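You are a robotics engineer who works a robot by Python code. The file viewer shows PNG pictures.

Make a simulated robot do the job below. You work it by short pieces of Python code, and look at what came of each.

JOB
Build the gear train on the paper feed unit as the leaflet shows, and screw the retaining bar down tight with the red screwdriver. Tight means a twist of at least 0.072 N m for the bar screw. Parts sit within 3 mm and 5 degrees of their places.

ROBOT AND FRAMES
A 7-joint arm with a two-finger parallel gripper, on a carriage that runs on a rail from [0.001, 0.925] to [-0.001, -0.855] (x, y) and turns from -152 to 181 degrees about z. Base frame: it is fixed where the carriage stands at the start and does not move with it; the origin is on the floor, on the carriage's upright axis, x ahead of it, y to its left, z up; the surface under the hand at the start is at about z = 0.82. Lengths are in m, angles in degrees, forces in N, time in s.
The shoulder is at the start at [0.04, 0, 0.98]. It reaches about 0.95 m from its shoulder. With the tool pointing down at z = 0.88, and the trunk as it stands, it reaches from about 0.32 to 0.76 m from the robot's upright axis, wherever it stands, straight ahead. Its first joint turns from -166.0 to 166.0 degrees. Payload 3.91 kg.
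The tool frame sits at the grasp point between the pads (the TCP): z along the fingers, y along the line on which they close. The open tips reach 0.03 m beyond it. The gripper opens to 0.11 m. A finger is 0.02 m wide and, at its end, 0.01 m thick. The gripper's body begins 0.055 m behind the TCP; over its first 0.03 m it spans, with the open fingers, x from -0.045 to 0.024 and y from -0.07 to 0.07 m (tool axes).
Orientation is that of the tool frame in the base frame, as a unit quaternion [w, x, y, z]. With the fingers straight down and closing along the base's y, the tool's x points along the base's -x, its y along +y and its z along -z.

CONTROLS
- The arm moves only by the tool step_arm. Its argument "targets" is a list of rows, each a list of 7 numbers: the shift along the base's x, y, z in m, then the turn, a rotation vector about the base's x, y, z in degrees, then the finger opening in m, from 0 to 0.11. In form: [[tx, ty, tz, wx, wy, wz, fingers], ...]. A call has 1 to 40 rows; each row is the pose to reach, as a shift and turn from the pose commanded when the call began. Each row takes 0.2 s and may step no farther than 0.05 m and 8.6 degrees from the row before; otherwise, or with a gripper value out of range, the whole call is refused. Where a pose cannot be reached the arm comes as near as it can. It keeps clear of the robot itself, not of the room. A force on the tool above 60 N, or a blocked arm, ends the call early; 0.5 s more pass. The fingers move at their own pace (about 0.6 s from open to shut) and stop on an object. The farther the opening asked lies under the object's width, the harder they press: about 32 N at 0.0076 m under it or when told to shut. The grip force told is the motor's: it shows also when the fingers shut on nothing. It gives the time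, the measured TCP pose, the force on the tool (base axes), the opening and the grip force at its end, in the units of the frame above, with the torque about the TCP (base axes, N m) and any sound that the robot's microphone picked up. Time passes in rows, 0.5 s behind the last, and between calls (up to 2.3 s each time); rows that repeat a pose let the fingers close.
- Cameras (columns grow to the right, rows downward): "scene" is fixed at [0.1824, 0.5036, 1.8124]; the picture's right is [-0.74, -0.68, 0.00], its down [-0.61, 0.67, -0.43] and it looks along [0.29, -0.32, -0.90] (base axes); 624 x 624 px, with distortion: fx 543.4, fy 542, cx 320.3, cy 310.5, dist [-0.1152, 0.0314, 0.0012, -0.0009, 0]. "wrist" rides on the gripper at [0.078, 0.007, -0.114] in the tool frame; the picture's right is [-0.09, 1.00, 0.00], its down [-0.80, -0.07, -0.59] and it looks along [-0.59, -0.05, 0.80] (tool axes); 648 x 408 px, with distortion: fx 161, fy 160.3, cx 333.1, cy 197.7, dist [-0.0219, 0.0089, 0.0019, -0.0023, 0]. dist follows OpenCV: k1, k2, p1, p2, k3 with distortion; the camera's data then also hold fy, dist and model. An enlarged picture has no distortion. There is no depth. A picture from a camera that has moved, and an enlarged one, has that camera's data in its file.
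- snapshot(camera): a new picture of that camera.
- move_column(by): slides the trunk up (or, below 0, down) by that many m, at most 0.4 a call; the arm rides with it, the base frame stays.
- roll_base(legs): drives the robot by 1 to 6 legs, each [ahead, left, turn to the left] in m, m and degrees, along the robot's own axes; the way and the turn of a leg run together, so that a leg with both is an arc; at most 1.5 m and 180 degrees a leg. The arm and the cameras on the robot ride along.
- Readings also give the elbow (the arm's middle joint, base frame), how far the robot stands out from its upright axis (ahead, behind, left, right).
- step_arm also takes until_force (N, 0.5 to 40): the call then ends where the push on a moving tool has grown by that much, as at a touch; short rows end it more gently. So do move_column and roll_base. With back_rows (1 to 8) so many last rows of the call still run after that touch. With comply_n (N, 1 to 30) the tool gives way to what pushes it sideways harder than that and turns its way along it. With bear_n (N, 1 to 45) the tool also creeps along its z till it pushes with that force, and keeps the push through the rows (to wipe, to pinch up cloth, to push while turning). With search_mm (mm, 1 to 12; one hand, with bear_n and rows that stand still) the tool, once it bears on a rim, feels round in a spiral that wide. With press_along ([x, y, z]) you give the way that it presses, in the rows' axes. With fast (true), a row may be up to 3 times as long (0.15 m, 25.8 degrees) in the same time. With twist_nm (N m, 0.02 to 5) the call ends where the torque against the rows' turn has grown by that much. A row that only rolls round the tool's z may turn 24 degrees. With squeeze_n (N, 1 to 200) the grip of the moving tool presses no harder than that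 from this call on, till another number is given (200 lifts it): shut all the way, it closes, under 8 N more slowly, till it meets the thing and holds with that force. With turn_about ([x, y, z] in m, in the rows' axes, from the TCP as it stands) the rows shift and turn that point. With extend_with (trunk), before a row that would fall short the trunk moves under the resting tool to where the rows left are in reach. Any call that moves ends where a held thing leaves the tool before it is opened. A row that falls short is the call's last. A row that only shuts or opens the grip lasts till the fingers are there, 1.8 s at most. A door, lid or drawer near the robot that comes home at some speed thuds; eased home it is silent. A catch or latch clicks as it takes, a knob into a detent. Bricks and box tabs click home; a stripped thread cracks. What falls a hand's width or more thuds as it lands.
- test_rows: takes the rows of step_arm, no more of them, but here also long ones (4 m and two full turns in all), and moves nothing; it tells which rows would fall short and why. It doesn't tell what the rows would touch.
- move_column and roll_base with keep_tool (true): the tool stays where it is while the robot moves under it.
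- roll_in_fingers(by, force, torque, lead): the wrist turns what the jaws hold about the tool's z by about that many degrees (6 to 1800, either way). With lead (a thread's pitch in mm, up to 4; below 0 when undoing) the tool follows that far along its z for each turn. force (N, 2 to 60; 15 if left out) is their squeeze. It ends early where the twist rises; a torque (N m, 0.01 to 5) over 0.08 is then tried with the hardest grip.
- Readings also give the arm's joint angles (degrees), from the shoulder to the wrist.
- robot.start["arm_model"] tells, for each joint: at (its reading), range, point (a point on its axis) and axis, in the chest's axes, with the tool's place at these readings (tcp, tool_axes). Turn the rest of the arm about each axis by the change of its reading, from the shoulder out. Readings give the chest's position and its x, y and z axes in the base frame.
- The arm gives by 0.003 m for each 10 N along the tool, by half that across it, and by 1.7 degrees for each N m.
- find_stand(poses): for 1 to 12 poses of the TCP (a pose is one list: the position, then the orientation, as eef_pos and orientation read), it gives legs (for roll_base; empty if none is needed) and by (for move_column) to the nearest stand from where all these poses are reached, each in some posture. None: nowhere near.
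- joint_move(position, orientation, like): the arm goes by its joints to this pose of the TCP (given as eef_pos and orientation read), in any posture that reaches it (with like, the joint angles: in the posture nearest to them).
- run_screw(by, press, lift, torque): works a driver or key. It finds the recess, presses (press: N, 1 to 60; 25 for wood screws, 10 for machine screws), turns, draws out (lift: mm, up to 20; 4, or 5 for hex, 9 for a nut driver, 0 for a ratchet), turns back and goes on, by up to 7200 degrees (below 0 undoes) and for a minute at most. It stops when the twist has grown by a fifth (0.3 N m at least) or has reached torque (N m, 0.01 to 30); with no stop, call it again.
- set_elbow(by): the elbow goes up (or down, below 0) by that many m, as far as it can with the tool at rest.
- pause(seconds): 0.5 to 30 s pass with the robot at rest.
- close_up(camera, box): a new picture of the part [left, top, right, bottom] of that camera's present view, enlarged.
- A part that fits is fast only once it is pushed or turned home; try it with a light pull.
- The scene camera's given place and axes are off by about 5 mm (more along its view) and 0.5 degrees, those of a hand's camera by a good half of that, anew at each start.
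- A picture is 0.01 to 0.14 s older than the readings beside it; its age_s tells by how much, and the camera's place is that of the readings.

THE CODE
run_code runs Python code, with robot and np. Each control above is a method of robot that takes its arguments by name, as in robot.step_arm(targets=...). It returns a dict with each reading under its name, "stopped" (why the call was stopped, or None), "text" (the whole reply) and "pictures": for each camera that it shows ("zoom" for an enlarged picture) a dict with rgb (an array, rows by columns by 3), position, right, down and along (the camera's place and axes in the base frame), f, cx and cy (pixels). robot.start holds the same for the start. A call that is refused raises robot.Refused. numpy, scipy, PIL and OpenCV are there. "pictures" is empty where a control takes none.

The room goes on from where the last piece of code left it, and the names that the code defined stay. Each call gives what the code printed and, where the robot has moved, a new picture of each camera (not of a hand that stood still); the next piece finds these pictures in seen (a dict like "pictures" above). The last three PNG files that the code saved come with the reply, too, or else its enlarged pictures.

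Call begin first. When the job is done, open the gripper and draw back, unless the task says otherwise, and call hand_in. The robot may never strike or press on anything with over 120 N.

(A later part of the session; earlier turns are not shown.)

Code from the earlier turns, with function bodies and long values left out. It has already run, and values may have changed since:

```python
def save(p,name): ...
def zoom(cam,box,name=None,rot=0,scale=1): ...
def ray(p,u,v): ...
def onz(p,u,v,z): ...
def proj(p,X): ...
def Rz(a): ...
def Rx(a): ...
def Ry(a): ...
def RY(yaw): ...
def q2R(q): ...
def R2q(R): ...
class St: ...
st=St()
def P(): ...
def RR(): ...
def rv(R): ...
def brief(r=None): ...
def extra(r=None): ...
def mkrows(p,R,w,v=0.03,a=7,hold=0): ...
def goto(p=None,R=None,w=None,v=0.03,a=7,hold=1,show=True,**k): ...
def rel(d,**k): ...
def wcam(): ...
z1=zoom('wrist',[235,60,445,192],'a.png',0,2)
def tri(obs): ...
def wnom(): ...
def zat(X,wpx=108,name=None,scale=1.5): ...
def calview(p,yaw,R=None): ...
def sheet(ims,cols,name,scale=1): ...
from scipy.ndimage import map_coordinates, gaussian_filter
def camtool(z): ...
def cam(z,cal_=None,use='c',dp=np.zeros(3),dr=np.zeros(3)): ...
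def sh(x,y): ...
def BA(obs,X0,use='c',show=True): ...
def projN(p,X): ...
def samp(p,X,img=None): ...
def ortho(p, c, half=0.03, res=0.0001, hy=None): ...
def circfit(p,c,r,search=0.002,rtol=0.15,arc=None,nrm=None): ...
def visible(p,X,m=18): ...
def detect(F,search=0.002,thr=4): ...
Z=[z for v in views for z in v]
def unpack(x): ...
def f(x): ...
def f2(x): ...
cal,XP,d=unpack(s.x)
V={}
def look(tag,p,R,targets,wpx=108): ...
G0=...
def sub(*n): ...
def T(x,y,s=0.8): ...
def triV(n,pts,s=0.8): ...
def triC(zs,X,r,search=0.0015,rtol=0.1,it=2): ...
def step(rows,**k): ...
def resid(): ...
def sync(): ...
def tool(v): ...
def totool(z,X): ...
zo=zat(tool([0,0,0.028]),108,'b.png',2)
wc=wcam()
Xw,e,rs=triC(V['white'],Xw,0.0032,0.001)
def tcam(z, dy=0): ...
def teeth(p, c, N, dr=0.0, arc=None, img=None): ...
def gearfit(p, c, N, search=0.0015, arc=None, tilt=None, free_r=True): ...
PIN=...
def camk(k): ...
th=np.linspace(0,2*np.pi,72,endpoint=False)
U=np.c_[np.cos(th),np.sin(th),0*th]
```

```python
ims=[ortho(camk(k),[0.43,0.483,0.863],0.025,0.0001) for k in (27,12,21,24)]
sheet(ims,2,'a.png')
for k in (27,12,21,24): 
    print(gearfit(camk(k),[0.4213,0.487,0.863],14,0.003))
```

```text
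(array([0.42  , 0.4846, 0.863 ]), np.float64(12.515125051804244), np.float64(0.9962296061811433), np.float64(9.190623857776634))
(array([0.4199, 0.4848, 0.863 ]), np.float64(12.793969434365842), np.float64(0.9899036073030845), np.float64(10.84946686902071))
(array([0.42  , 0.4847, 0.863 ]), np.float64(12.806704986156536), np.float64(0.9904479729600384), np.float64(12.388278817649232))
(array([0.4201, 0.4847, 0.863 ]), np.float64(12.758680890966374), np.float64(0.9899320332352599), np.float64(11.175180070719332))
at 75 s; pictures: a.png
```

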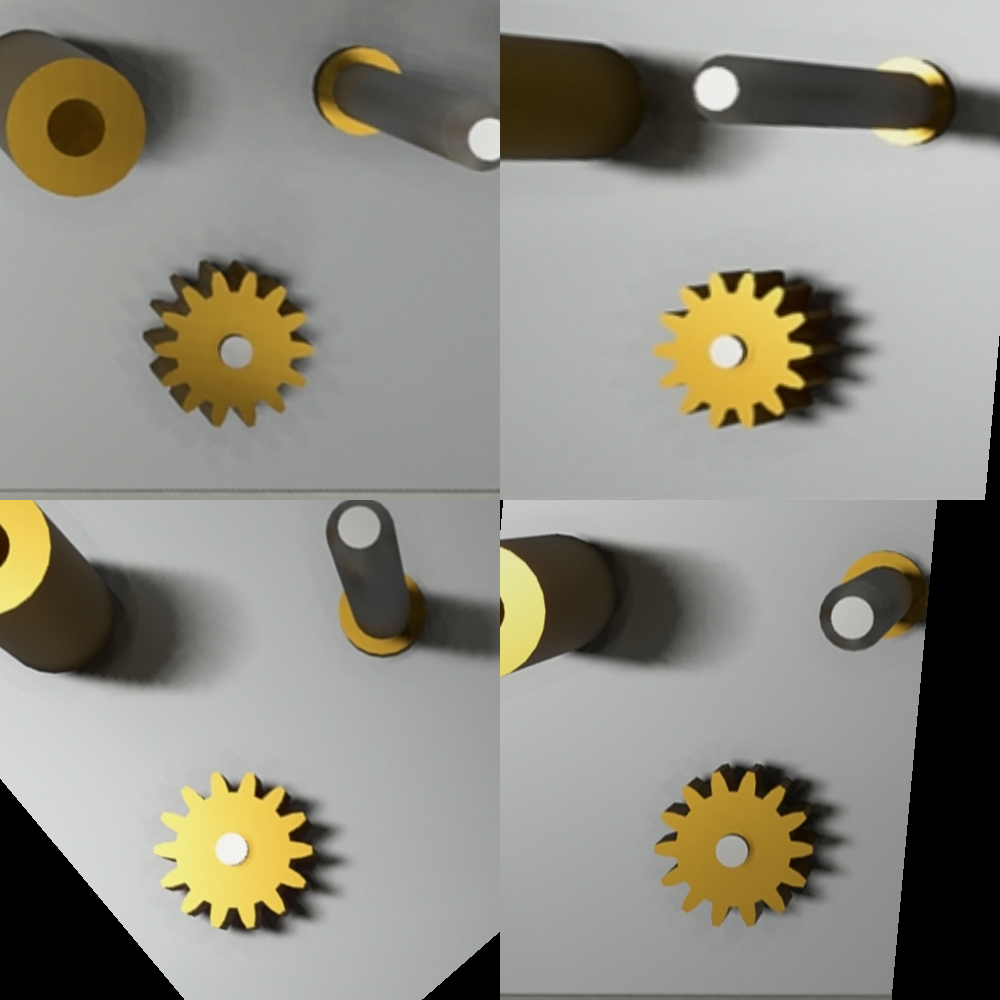

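```python
def mesh(NA,cA,NB,cB,phB):
    th=np.degrees(np.arctan2(cB[1]-cA[1],cB[0]-cA[0]))
    b=(phB-th-180)*NB/360; return (th+(0.5-b)*360/NA)%(360/NA)
def wrap(a,per): return (a+per/2)%per-per/2
print(mesh(44,PIN['p1'],14,[0.42,0.4847],12.8))
goto([0.4938,0.1128,0.91],RY(0),w=0.024)
goto([0.4938,0.1128,0.8740],v=0.01,hold=4,until_force=4)
z=zat(tool([0,0,0.03]),108,'a.png',2)
print(gearfit(cam(z),[0.4938,0.1128,0.835],44,0.001,arc=(125,235)), circfit(cam(z),[0.4938,0.1128,0.8549],0.00325))
```

```text
1.0362061062057197
t 77.3 p [0.4942 0.112  0.9095] rv [ 0.   -0.11 -0.11] F [1.0, 0.2, 0.6] T [-0.02, -0.01, -0.01] w 0.0243 g 0.0 stop None
t 79.7 p [0.4938 0.1117 0.8737] rv [ 0.   -0.11  0.11] F [-0.1, 0.1, -0.5] T [0.02, -0.02, 0.0] w 0.0243 g 0.0 stop None
(array([0.4933, 0.1134, 0.835 ]), np.float64(2.2962920071928368), np.float64(0.986947999750952), np.float64(11.573014371757827)) (array([0.4944, 0.1145, 0.8549]), np.float64(0.004020870968455676), np.float64(3.966432296268991))
at 80 s; pictures: scene, wrist, a.png
```

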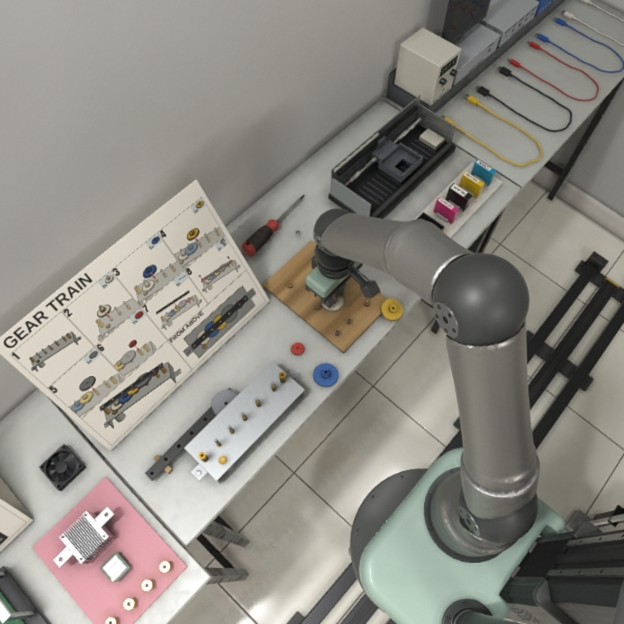

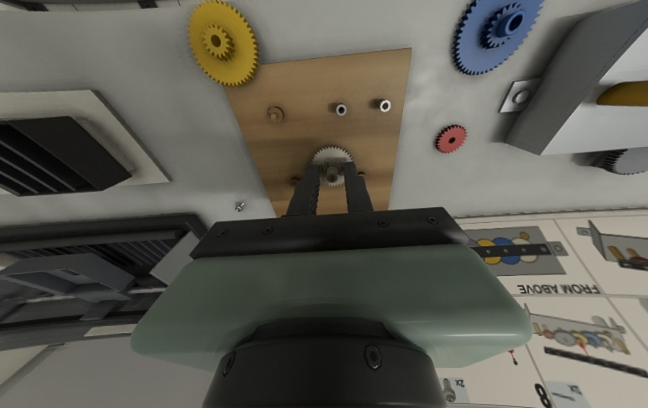

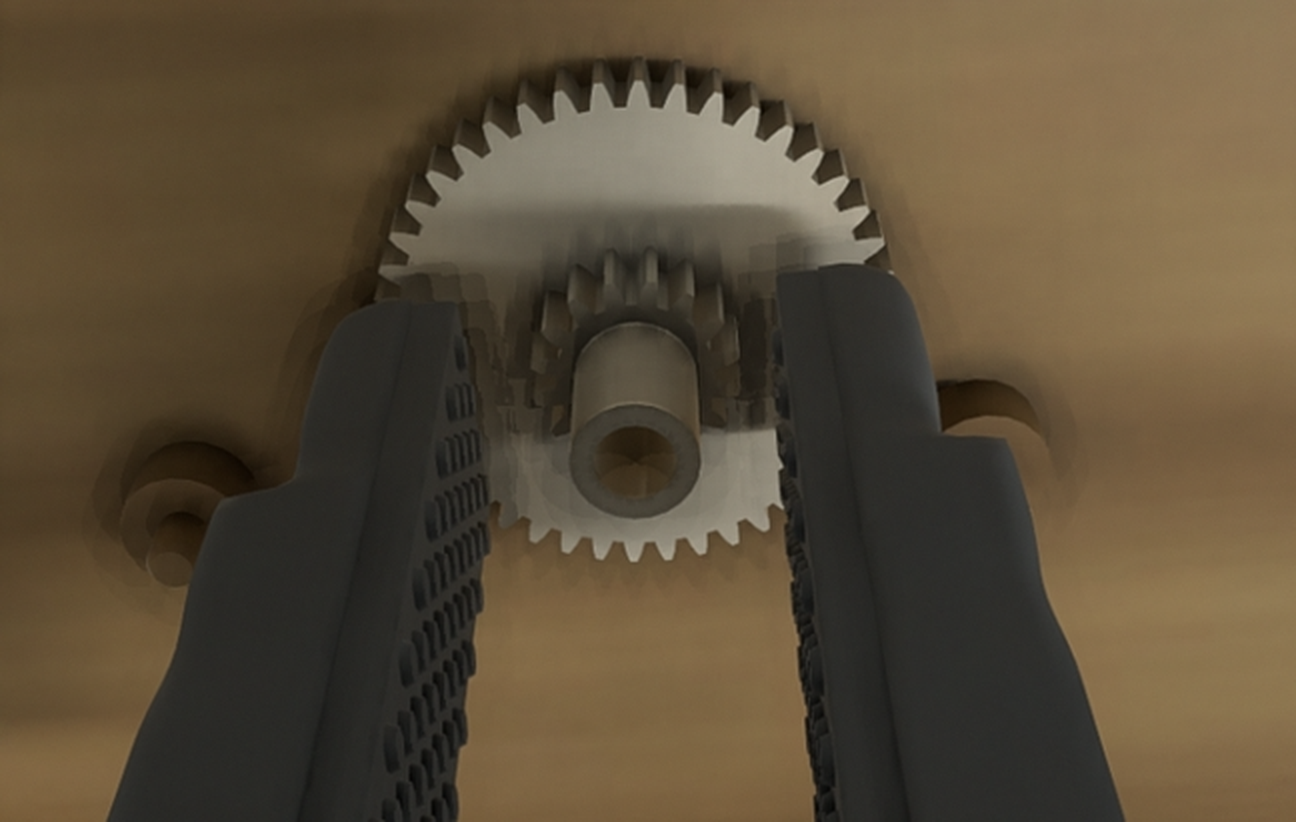

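```python
def grip(n=15,rows=8):
    r=step([[0,0,0,0,0,0,0]]*rows,squeeze_n=n); brief(); return r
rel([-0.0002,0.0004,0],hold=1)
grip(15)
z=zat(tool([0,0,0.03]),108)
print(gearfit(cam(z),[0.4936,0.1132,0.835],44,0.001,arc=(125,235)))
rel([0,0,0.02],v=0.005)
rel([0,0,0.07],hold=4); extra()
z=zat(tool([0,0,0.03]),108,'a.png',2)
g=gearfit(cam(z),tool([0,0,0.039]),44,0.001,arc=(125,235)); print(g,totool(z,g[0]))
c=circfit(cam(z),tool([0,0,0.0191]),0.00525,0.001,0.05); print(c,totool(z,c[0]))
```

```text
t 80.1 p [0.4938 0.1117 0.8738] rv [ 0.   -0.11  0.11] F [0.1, -0.8, 0.4] T [0.0, 0.01, 0.0] w 0.0243 g 0.0 stop None
t 82.7 p [0.4938 0.1117 0.8739] rv [ 0.   -0.11  0.11] F [0.5, 0.4, 0.0] T [0.0, 0.01, 0.0] w 0.0094 g 17.2 stop None
(array([0.4931, 0.1131, 0.835 ]), np.float64(2.62501048334618), np.float64(0.9866521853304955), np.float64(11.607575811866647))
t 84.3 p [0.4936 0.112  0.8946] rv [ 0.   -0.11  0.11] F [0.3, -0.3, -0.4] T [0.02, 0.01, 0.01] w 0.0094 g 17.4 stop None
t 85.7 p [0.4935 0.112  0.9643] rv [ 0.   -0.11  0.11] F [0.2, 0.8, -0.2] T [-0.01, 0.01, -0.02] w 0.0094 g 17.7 stop None
  | mean force: [-0.11, 0.14, -0.13]
  | joint angles: [18.3, 17.8, 0.6, 104.5, -0.1, 57.5, -17.7]
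  | joints allow a turn about the tool's z of: [240.0, -210.0]
(array([0.4931, 0.1131, 0.925 ]), np.float64(2.6137993382120106), np.float64(0.9860712333752586), np.float64(9.963560850304702)) [ 0.0005 -0.0001  0.039 ]
(array([0.4937, 0.1131, 0.9449]), np.float64(0.0050750000000000005), np.float64(5.714892599068807)) [-0.0001 -0.0001  0.0191]
at 86 s; pictures: scene, wrist, a.png
```

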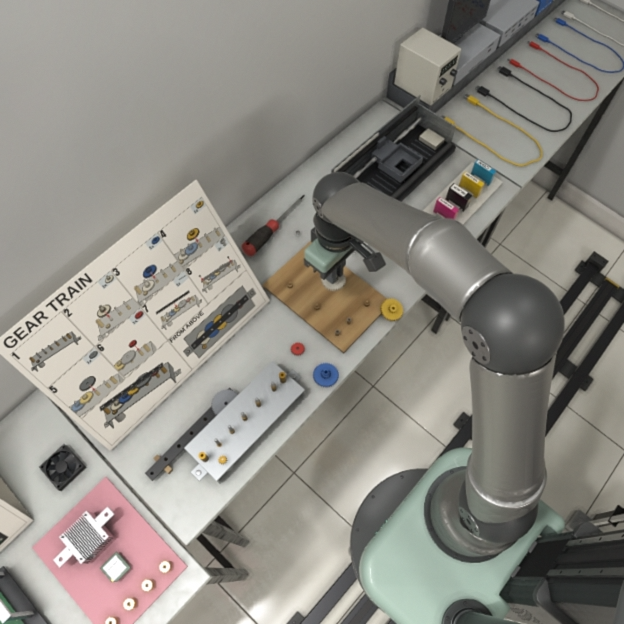

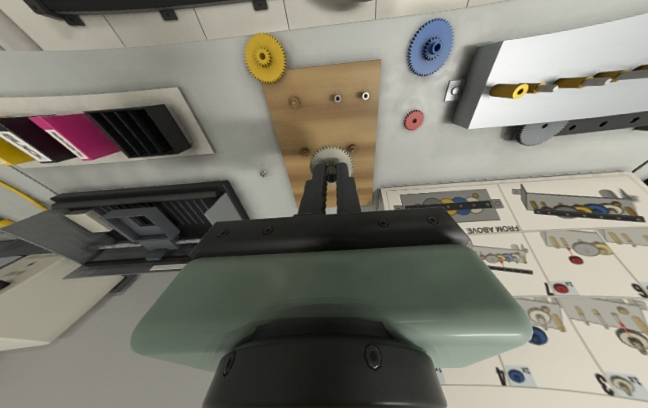

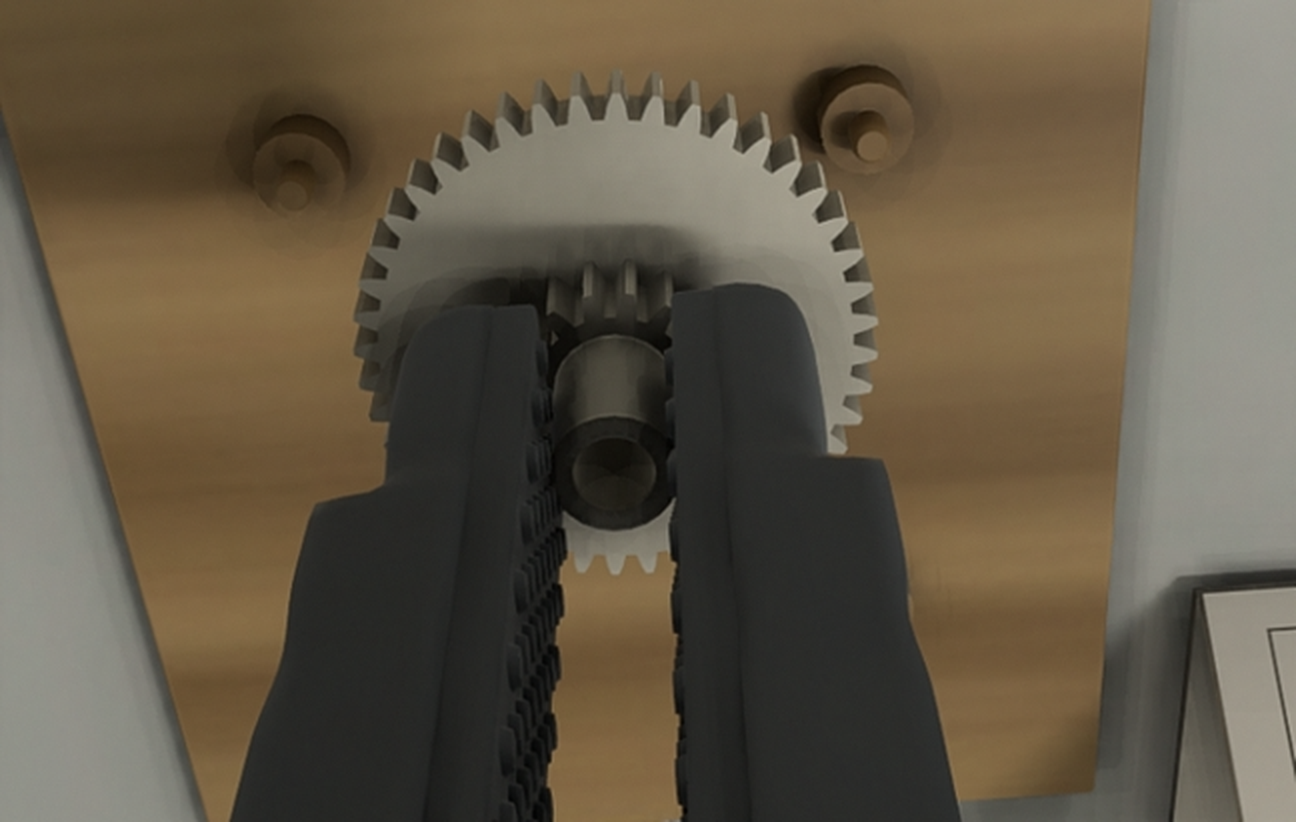

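```python
def locate(z,names,search=0.0015):
    p=cam(z); out=[]
    for n in names:
        r=0.00615 if n in 'LR' else 0.0018
        if not visible(p,PIN[n],20): continue
        c,rr,sc=circfit(p,PIN[n],r,search,0.05); e=(c-PIN[n])*1000
        print('  ',n,np.round(e[:2],2),round(rr*1000,2),round(sc,1))
        if sc>5: out.append(e)
    return np.median(out,0)*1e-3 if out else None
yaw=1.2-2.5
goto([0.46,0.30,0.975],RY(yaw))
goto([0.4448,0.4701,0.96],hold=2)
goto([0.4448,0.4701,0.942],v=0.005,hold=5)
z=zat(PIN['p1'],130,'a.png',2)
print(locate(z,['L','p2'])); resid()
```

```text
t 87.6 p [0.46   0.3002 0.9751] rv [ 0.23  0.11 -1.38] F [0.1, -0.3, -0.3] T [0.03, -0.02, -0.02] w 0.0094 g 17.0 stop None
t 89.5 p [0.4455 0.4698 0.9589] rv [ 0.23  0.11 -1.38] F [0.9, -0.9, -0.2] T [-0.01, 0.02, 0.01] w 0.0094 g 16.9 stop None
t 91.3 p [0.4445 0.4692 0.9422] rv [ 0.34  0.11 -1.26] F [-0.1, -0.1, -0.1] T [-0.01, 0.04, 0.02] w 0.0094 g 17.3 stop None
   L [-0.32 -0.07] 6.15 9.5
   p2 [ 0.12 -0.  ] 1.92 3.8
[-0.0003 -0.0001  0.    ]
resid n 15 [ 0.19 -0.91 -0.07  0.06 -0.06  0.04] sd [0.29 0.47 0.42 0.11 0.1  0.09]
at 91 s; pictures: scene, wrist, a.png
```

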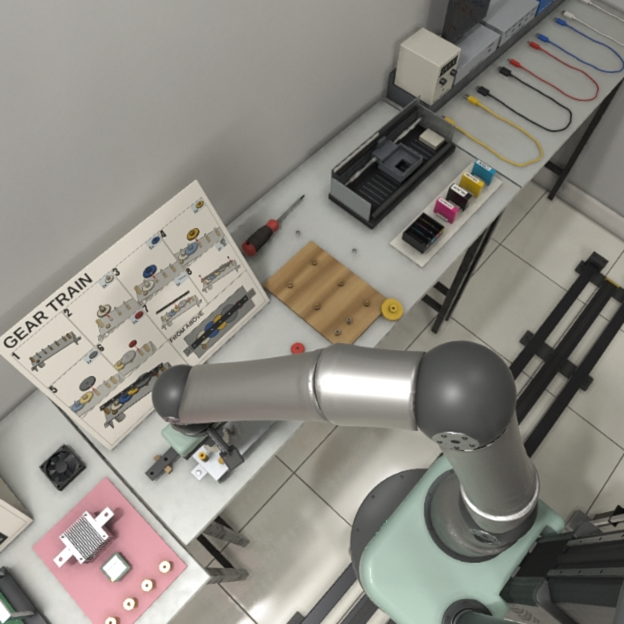

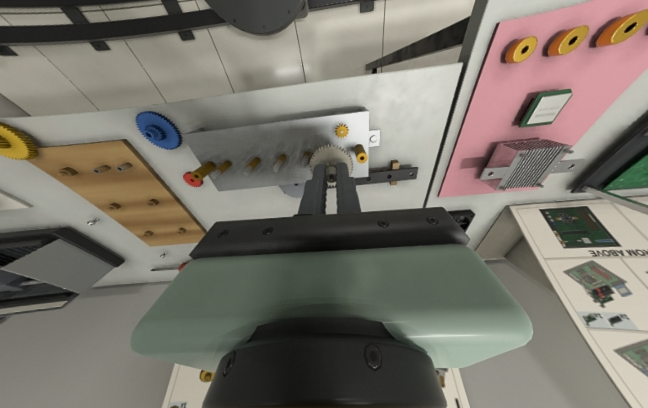

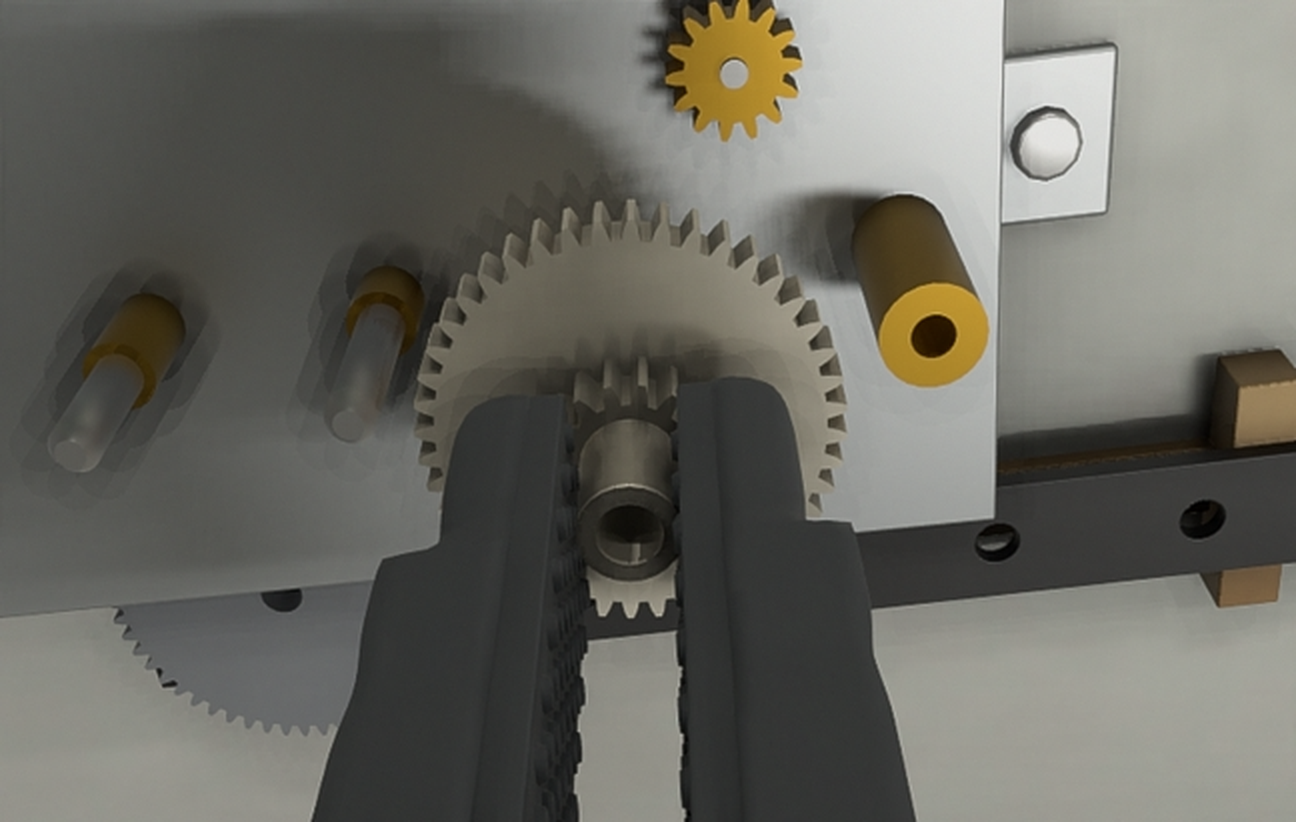

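```python
goto([0.4447,0.4701,0.930],v=0.0015,hold=3,until_force=4); extra()
if not st.r['stopped']:
    goto([0.4447,0.4701,0.911],v=0.002,hold=3,until_force=4); extra()
z=zat(PIN['p1']-[0.005,0,0.02],108,'a.png',2)
print(gearfit(cam(z),[0.42,0.4847,0.863],14,0.001))
print(gearfit(cam(z),tool([0,0,0.0402]),44,0.001,arc=(125,235)))
```

```text
t 93.9 p [0.4458 0.4694 0.931 ] rv [ 0.23  0.23 -1.38] F [-1.8, 2.2, 0.8] T [0.06, 0.11, -0.02] w 0.0094 g 17.8 stop None
  | mean force: [-1.41, 1.6, 0.18]
  | joint angles: [-15.1, 18.3, 14.5, 110.7, -5.3, 51.7, 33.5]
  | joints allow a turn about the tool's z of: [150.0, -250.0]
t 96.7 p [0.4455 0.469  0.9104] rv [ 0.23  0.23 -1.38] F [-2.1, 2.3, 1.2] T [0.04, 0.05, -0.03] w 0.0094 g 17.8 stop None
  | mean force: [-1.42, 2.57, 0.5]
  | joint angles: [-15.4, 20.0, 14.2, 111.9, -5.9, 48.9, 34.1]
  | joints allow a turn about the tool's z of: [150.0, -250.0]
(array([0.4199, 0.4846, 0.863 ]), np.float64(13.015729238314478), np.float64(0.989812587397527), np.float64(8.972414237170229))
(array([0.4448, 0.4699, 0.8708]), np.float64(1.4080629503737758), np.float64(0.9932333597735572), np.float64(8.126788767173425))
at 97 s; pictures: scene, wrist, a.png
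```

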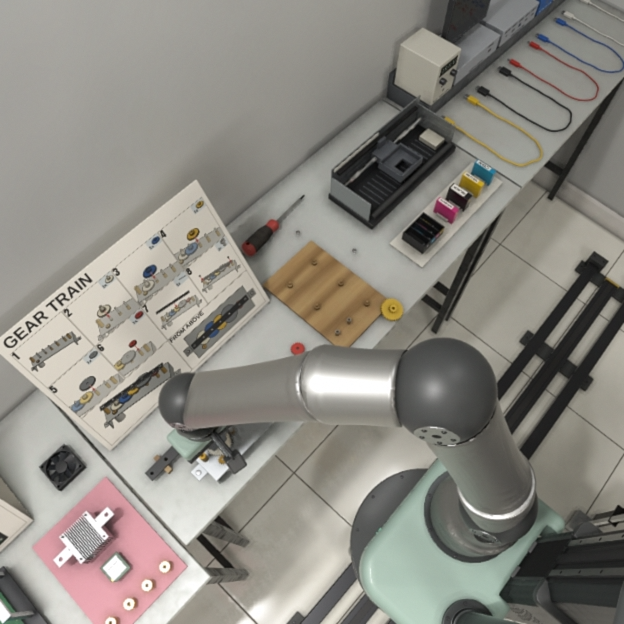

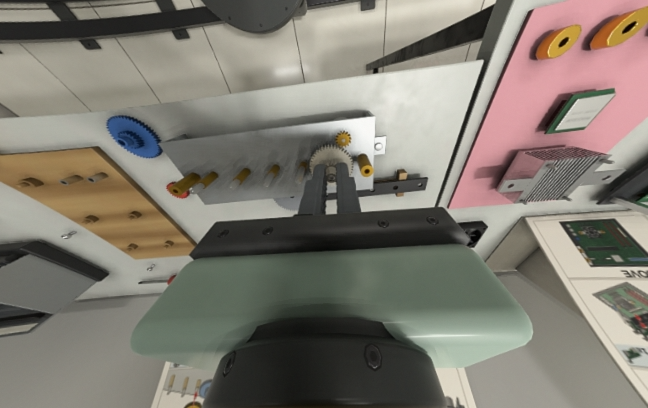

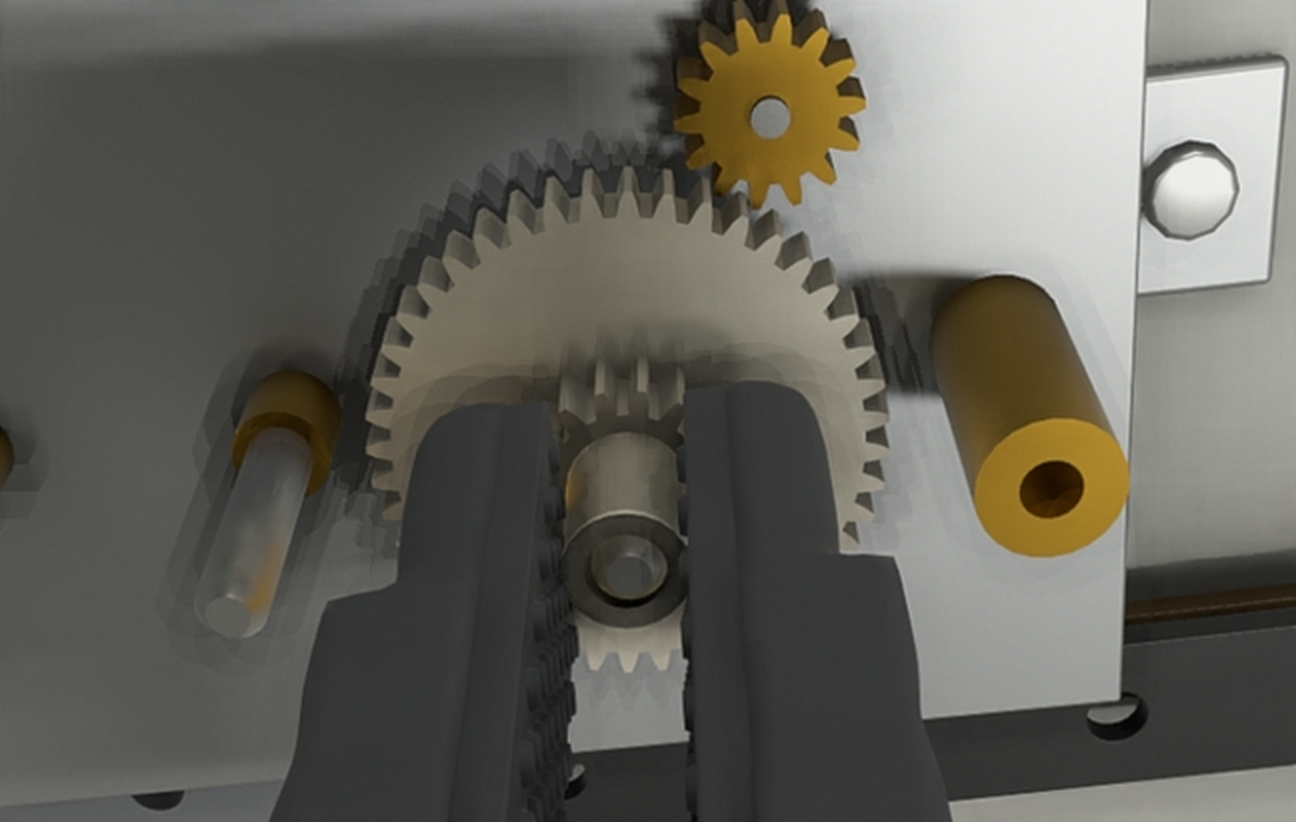

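```python
rel([-0.0002,0.0003,0],hold=3); extra()
goto(np.r_[st.cp[:2],0.900],v=0.001,hold=3,until_force=3); extra(); print(st.cp)
z=zat(PIN['p1']-[0.005,0,0.02],108,'a.png',2)
```

```text
t 97.6 p [0.4455 0.4691 0.9103] rv [ 0.11  0.11 -1.38] F [-0.3, -0.1, -0.5] T [-0.03, 0.0, -0.03] w 0.0094 g 17.6 stop None
  | mean force: [-0.14, 1.07, -0.21]
  | joint angles: [-15.5, 19.9, 14.1, 111.9, -6.1, 48.9, 34.3]
  | joints allow a turn about the tool's z of: [150.0, -250.0]
t 100.1 p [0.4449 0.4697 0.9031] rv [ 0.11  0.11 -1.38] F [-0.1, 0.3, -1.0] T [0.01, 0.0, -0.01] w 0.0093 g 17.7 stop stopped in row 10: the force on the tool changed by as much as was asked; the commanded pose now lies on the row's line, as far along as the tool got
  | joint angles: [-15.7, 20.5, 14.0, 112.3, -6.3, 47.9, 34.5]
  | joints allow a turn about the tool's z of: [200.0, -250.0]
  | stopped in row 10: the force on the tool changed by as much as was asked; the commanded pose now lies on the row's line, as far along as the tool got
[0.4445 0.4704 0.9031]
at 100 s; pictures: scene, wrist, a.png
```

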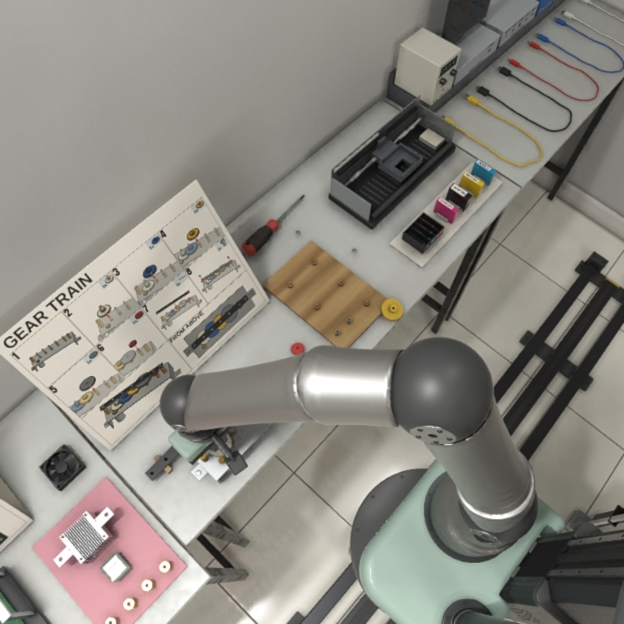

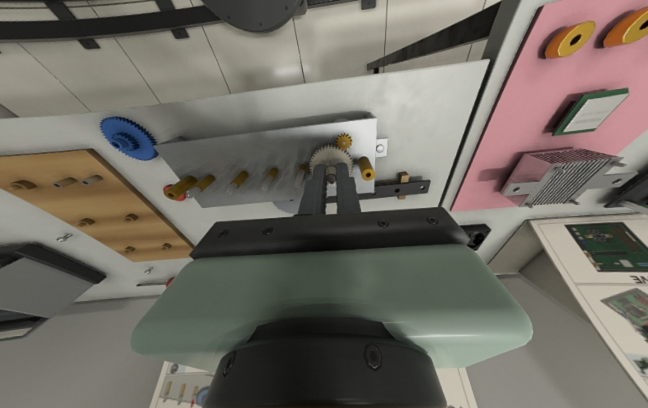

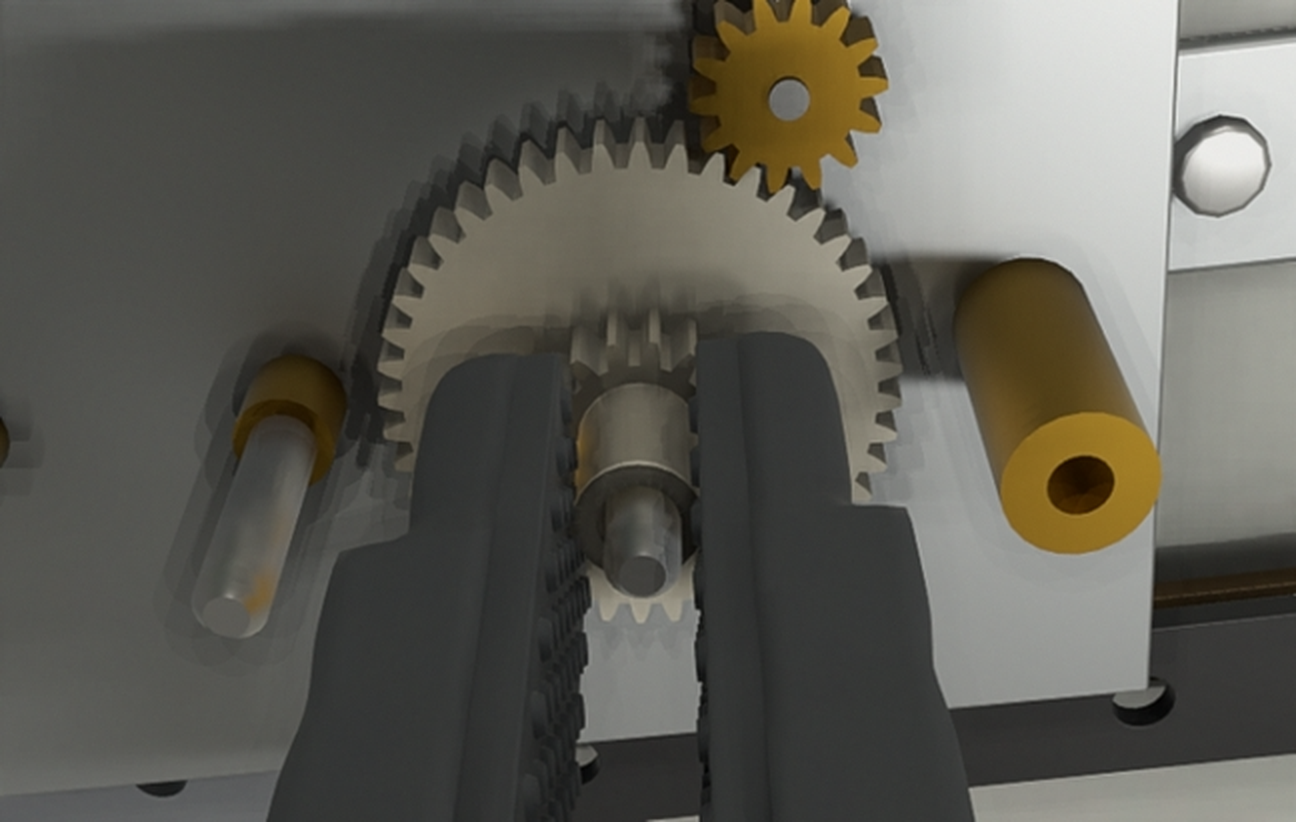

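```python
goto(w=0.022,hold=4)
rel([0,0,0.045],v=0.01)
goto([0.50,0.46,0.945],RY(0),hold=4)
z=zat(PIN['p1']-[0,0.005,0.02],108,'a.png',1.5); print(locate(z,['L','p1','p2']))
print(gearfit(cam(z),np.r_[PIN['p1'][:2],0.8628],44,0.001))
gw=gearfit(cam(z),np.r_[PIN['p1'][:2],0.8695],16,0.001); print(gw)
goto([0.46,0.30,0.95],RY(0))
V['blue']=[]
look('',[0.45,0.238,0.92],RY(0),sub('blue'))
look('',[0.405,0.238,0.92],RY(0),sub('blue'))
for z in V['blue']:
    print(gearfit(cam(z),[0.4007,0.238,0.8235],48,0.0015), gearfit(cam(z),[0.4007,0.238,0.830],18,0.0015))
print(triC(V['blue'],[0.4007,0.238,0.8378],0.00325))
sheet([z['rgb'] for z in V['blue']],2,'b.png')
```

```text
t 102.2 p [0.4451 0.47   0.9031] rv [ 0.11  0.11 -1.38] F [-0.4, 0.4, -0.4] T [0.01, -0.04, 0.0] w 0.0222 g 0.1 stop None
t 103.6 p [0.4442 0.4681 0.9497] rv [ 0.23  0.11 -1.38] F [-0.2, -0.2, -0.6] T [-0.01, 0.02, 0.02] w 0.0222 g 0.0 stop None
t 104.9 p [0.5002 0.4593 0.9465] rv [0.11 0.11 0.11] F [-0.1, 0.2, -0.1] T [-0.03, -0.02, 0.02] w 0.0222 g 0.0 stop None
   L [0.02 0.22] 6.15 9.5
   p1 [-0.04  0.41] 1.8 12.2
   p2 [-0.07  0.54] 1.77 7.7
[-0.      0.0004  0.    ]
(array([0.445 , 0.4701, 0.8628]), np.float64(1.3789469345765055), np.float64(0.9950314712154682), np.float64(9.281755383663324))
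(array([0.445 , 0.4701, 0.8695]), np.float64(7.972525473333858), np.float64(0.9888656889269447), np.float64(7.4915233517002795))
t 106.8 p [0.4592 0.2992 0.9515] rv [0.23 0.11 0.11] F [0.6, 0.3, 0.6] T [-0.01, -0.03, 0.01] w 0.0222 g 0.1 stop None
t 108.2 p [0.4496 0.2377 0.9218] rv [0.23 0.11 0.11] F [0.4, 0.1, 0.2] T [-0.02, -0.01, -0.01] w 0.0222 g 0.0 stop None
t 109.5 p [0.4052 0.2382 0.9208] rv [0.23 0.11 0.11] F [0.0, -0.4, 0.1] T [-0.01, 0.0, 0.01] w 0.0222 g 0.1 stop None
(array([0.4019, 0.2367, 0.8235]), np.float64(0.4987347345849409), np.float64(0.9995592854145836), np.float64(7.231199043956754)) (array([0.402 , 0.2367, 0.83  ]), np.float64(11.767938774553066), np.float64(0.9972013891155695), np.float64(7.838141013876431))
(array([0.4012, 0.2375, 0.8235]), np.float64(0.5210730525841846), np.float64(1.0021635040383554), np.float64(6.550809256018629)) (array([0.4014, 0.2375, 0.83  ]), np.float64(11.790557145390169), np.float64(0.9986820754423554), np.float64(5.7649616894392794))
(array([0.4024, 0.237 , 0.8346]), [0.38, 0.38], [(np.float64(3.36), np.float64(8.9)), (np.float64(3.36), np.float64(7.8))])
at 110 s; pictures: scene, wrist, a.png, b.png
```

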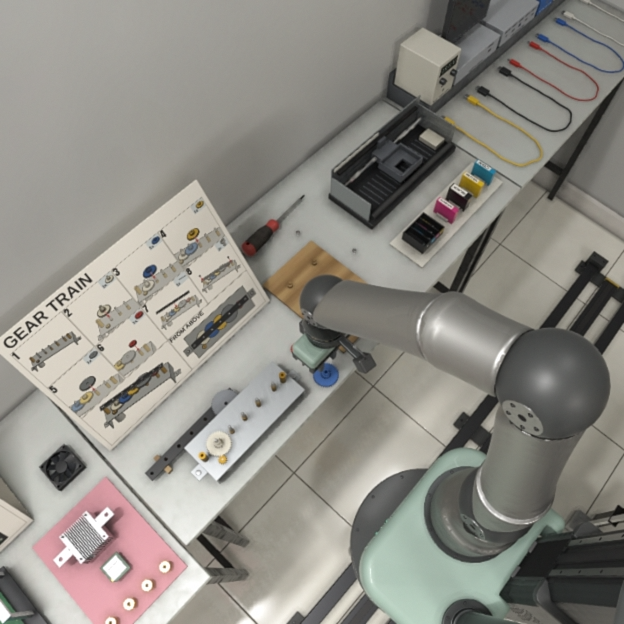

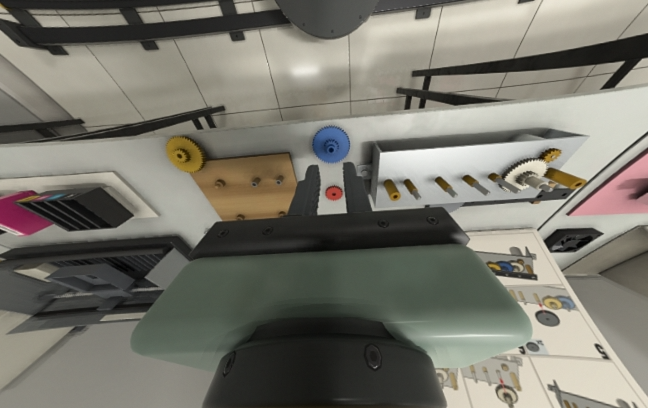

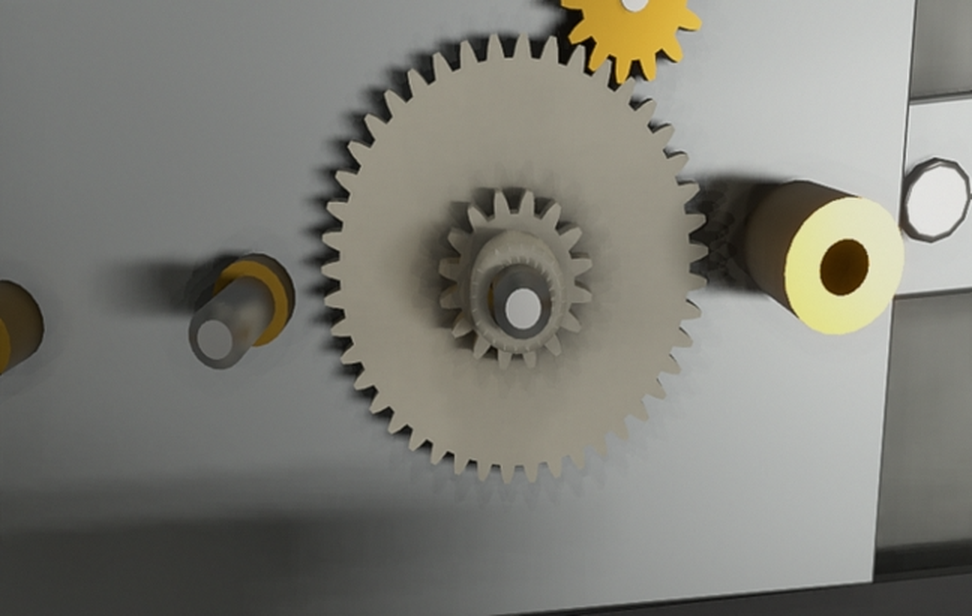

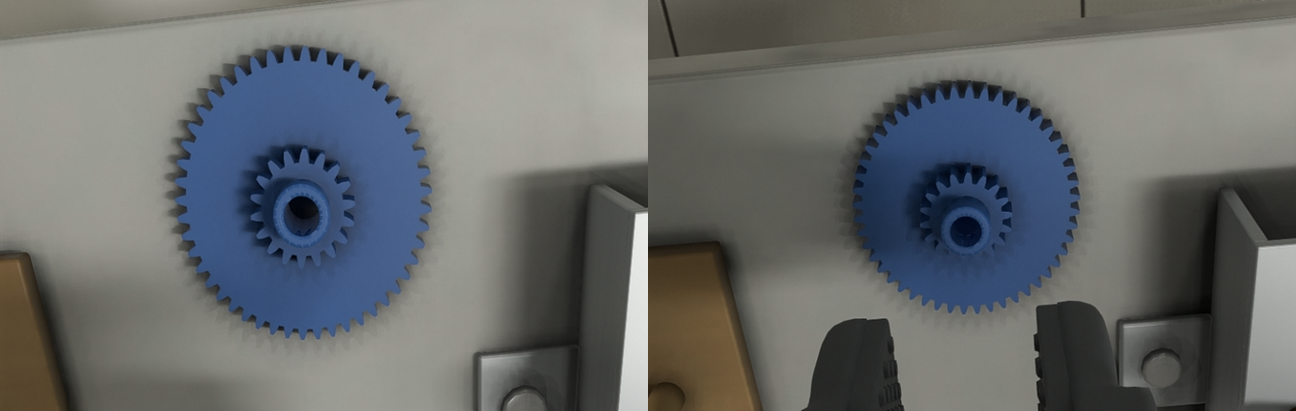

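```python
m=resid(); st.cp[2]+=0.0012; st.res=[]
print('need',mesh(48,PIN['p2'],16,PIN['p1'],gw[1]))
goto([0.4013,0.2374,0.885],w=0.022,hold=1)
goto([0.4013,0.2374,0.8620],v=0.005,hold=4,until_force=3)
z=zat(tool([0,0,0.03]),108,'a.png',1.5)
g=gearfit(cam(z),[0.4013,0.2374,0.8236],48,0.0015,arc=(125,235)); print(g,totool(z,g[0]))
```

```text
resid n 6 [-0.08 -0.72  1.2   0.19  0.11  0.05] sd [0.46 0.78 0.62 0.05 0.   0.09]
need 1.0313760237793588
t 110.4 p [0.4021 0.2365 0.8849] rv [0.11 0.11 0.11] F [0.7, 0.7, -0.1] T [0.02, -0.01, 0.01] w 0.0222 g 0.0 stop None
t 112.4 p [0.4024 0.237  0.8622] rv [0.11 0.11 0.11] F [0.1, -0.8, 0.1] T [-0.01, 0.01, -0.02] w 0.0222 g 0.0 stop None
(array([0.4016, 0.2368, 0.8236]), np.float64(0.4523694876051302), np.float64(1.0072091497937556), np.float64(6.8162778745176364)) [-0.0003 -0.0006  0.0384]
at 112 s; pictures: scene, wrist, a.png
```

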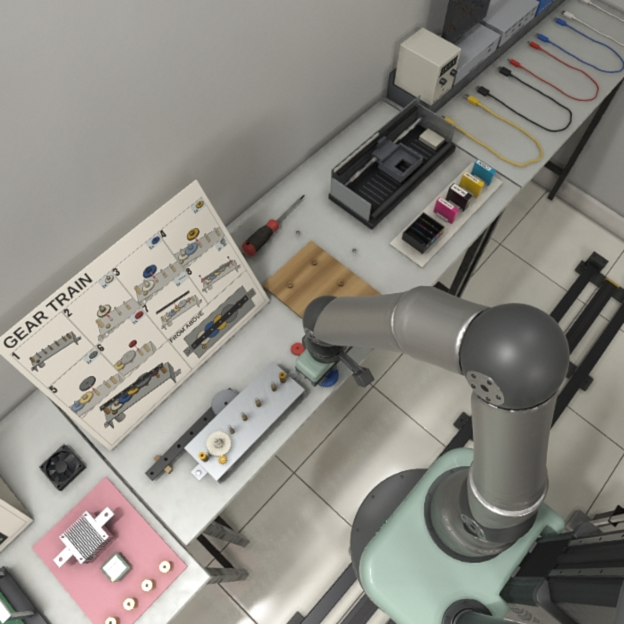

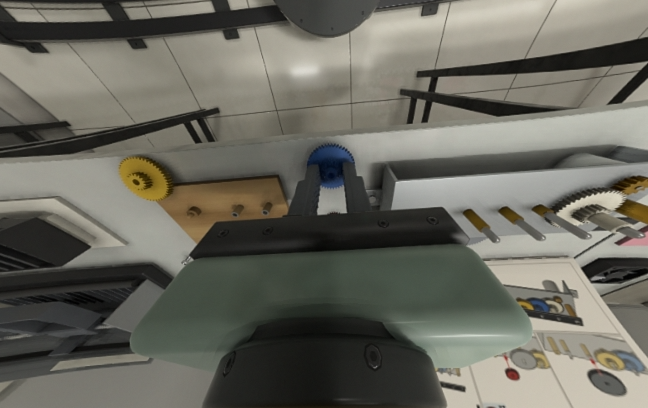

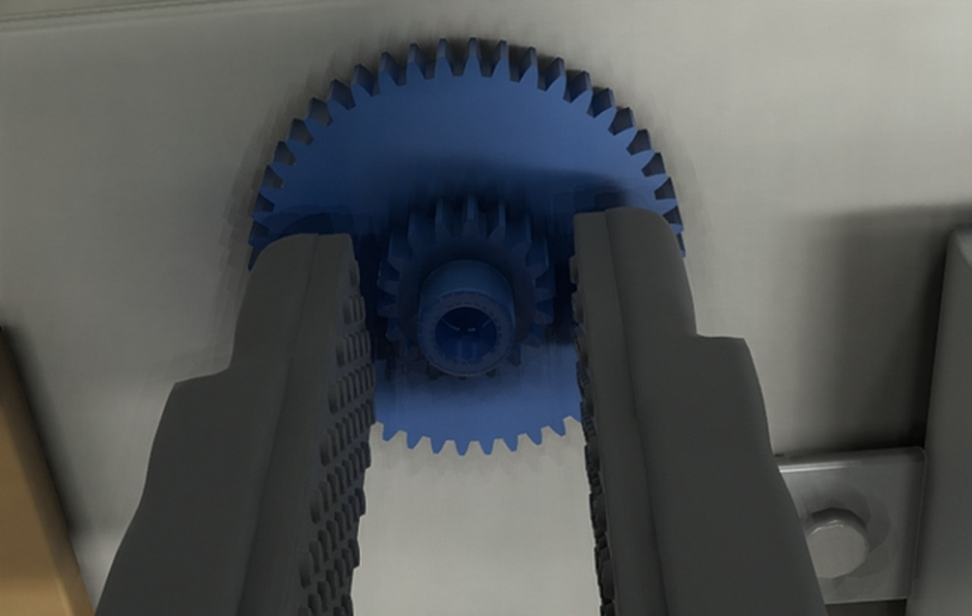

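```python
def inhand(z,N,zt,search=0.001,nom=0.997,xy=(0,0)):
    p=cam(z); c=z['cp']+z['cR']@np.array([xy[0],xy[1],zt])
    g=gearfit(p,c,N,search)
    X=p['position']+(g[0]-p['position'])*nom/g[2]
    print('inhand level',totool(z,g[0])*1000,'scale',round(g[2],4),'-> by size',totool(z,X)*1000,'phase',round(g[1],2),'score',round(g[3],1))
    return totool(z,g[0]),totool(z,X),g[1]
rel([0.0002,-0.0005,-0.0003],hold=2)
grip(15)
rel([0,0,0.02],v=0.005)
goto(np.r_[st.cp[:2],0.96],hold=4); extra()
z=zat(tool([0,0,0.03]),108,'a.png',1.5)
hb=inhand(z,48,0.0381)
c=circfit(cam(z),tool([0,0,0.0237]),0.0051,0.001,0.05); print(c,totool(z,c[0]))
```

```text
t 113.1 p [0.4017 0.2369 0.8616] rv [0.23 0.11 0.11] F [-0.5, -0.9, -0.8] T [0.0, -0.02, 0.01] w 0.0222 g 0.1 stop None
t 115.3 p [0.4016 0.2369 0.8615] rv [0.11 0.11 0.11] F [1.0, 0.1, 0.7] T [0.02, 0.03, -0.02] w 0.0161 g 12.3 stop None
t 116.7 p [0.4023 0.2364 0.8808] rv [0.23 0.11 0.11] F [1.3, -0.8, -0.1] T [-0.04, 0.01, 0.02] w 0.0161 g 12.6 stop None
t 118.2 p [0.4031 0.2358 0.9609] rv [0.11 0.11 0.11] F [0.3, 0.1, -0.2] T [0.01, -0.01, 0.03] w 0.0161 g 12.3 stop None
  | mean force: [0.03, 0.15, 0.32]
  | joint angles: [8.6, 2.9, 5.1, 125.2, -0.1, 52.1, -3.4]
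  | joints allow a turn about the tool's z of: [170.0, -170.0]
inhand level [-0.2678 -0.2295 38.1   ] scale 1.0048 -> by size [ 0.31   -0.1637 36.9348] phase 3.2 score 6.0
(array([0.4016, 0.2368, 0.9363]), np.float64(0.005075757942844684), np.float64(3.280300374880057)) [-0.0001 -0.0001  0.0237]
at 118 s; pictures: scene, wrist, a.png
```

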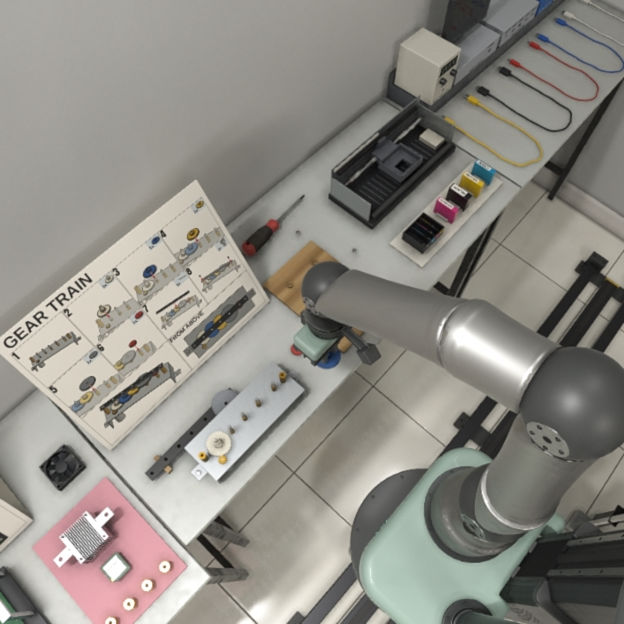

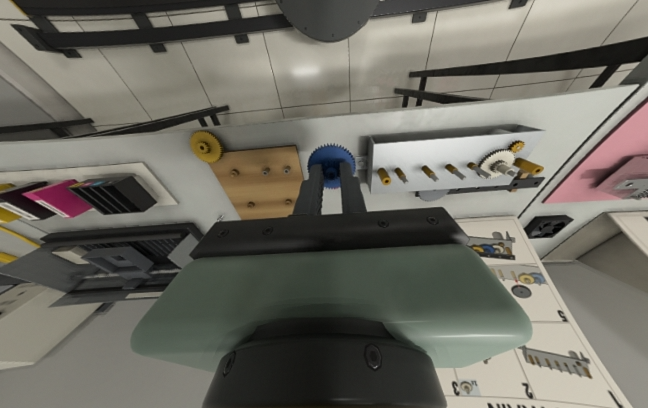

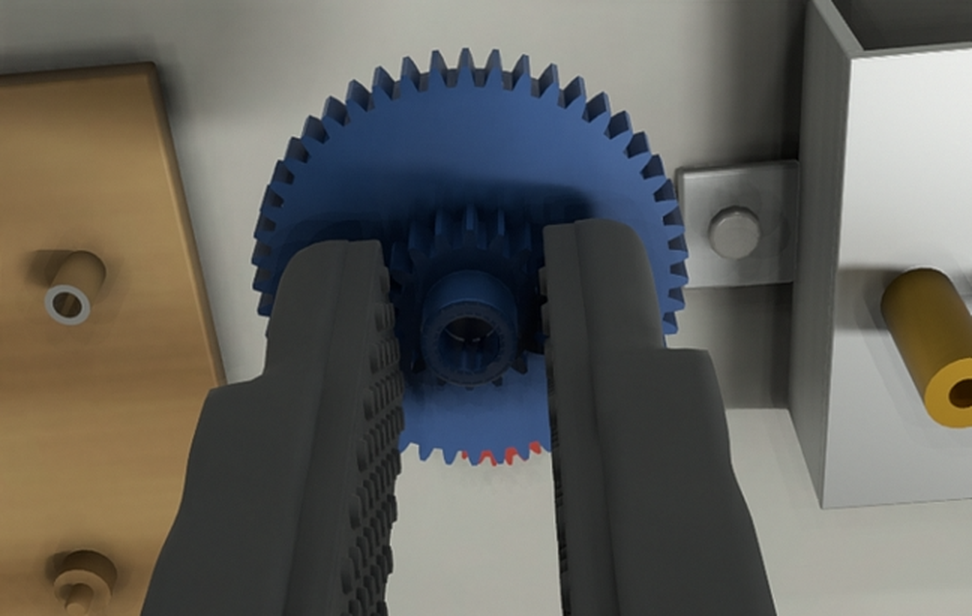

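```python
goto(np.r_[st.cp[:2],0.870],v=0.015,hold=1)
goto(np.r_[st.cp[:2],0.8618],v=0.002,hold=3,until_force=3)
goto(w=0.030,hold=4)
goto(np.r_[st.cp[:2],0.8570],v=0.002,hold=4,until_force=3)
z=zat(tool([0,0,0.03]),108,'a.png',1.5)
hb=inhand(z,48,0.0325)
```

```text
t 119.8 p [0.4018 0.2362 0.8695] rv [0.11 0.11 0.23] F [-0.7, 0.6, -0.5] T [0.01, 0.01, -0.01] w 0.0161 g 12.5 stop None
t 121.5 p [0.4012 0.2363 0.8623] rv [0.11 0.11 0.11] F [-0.5, -0.1, 0.5] T [-0.01, 0.01, -0.01] w 0.0161 g 12.7 stop None
t 122.9 p [0.4012 0.2363 0.8623] rv [0.11 0.11 0.11] F [-0.1, 0.4, 0.4] T [0.02, -0.03, -0.03] w 0.0297 g 0.0 stop None
t 124.5 p [0.4023 0.2354 0.857 ] rv [0.11 0.11 0.11] F [0.1, 0.1, 1.2] T [0.02, -0.02, 0.0] w 0.0297 g 0.1 stop None
inhand level [ 0.0142 -0.1766 32.5   ] scale 1.0003 -> by size [ 0.2607 -0.1486 32.0195] phase 3.41 score 5.2
at 125 s; pictures: scene, wrist, a.png
```

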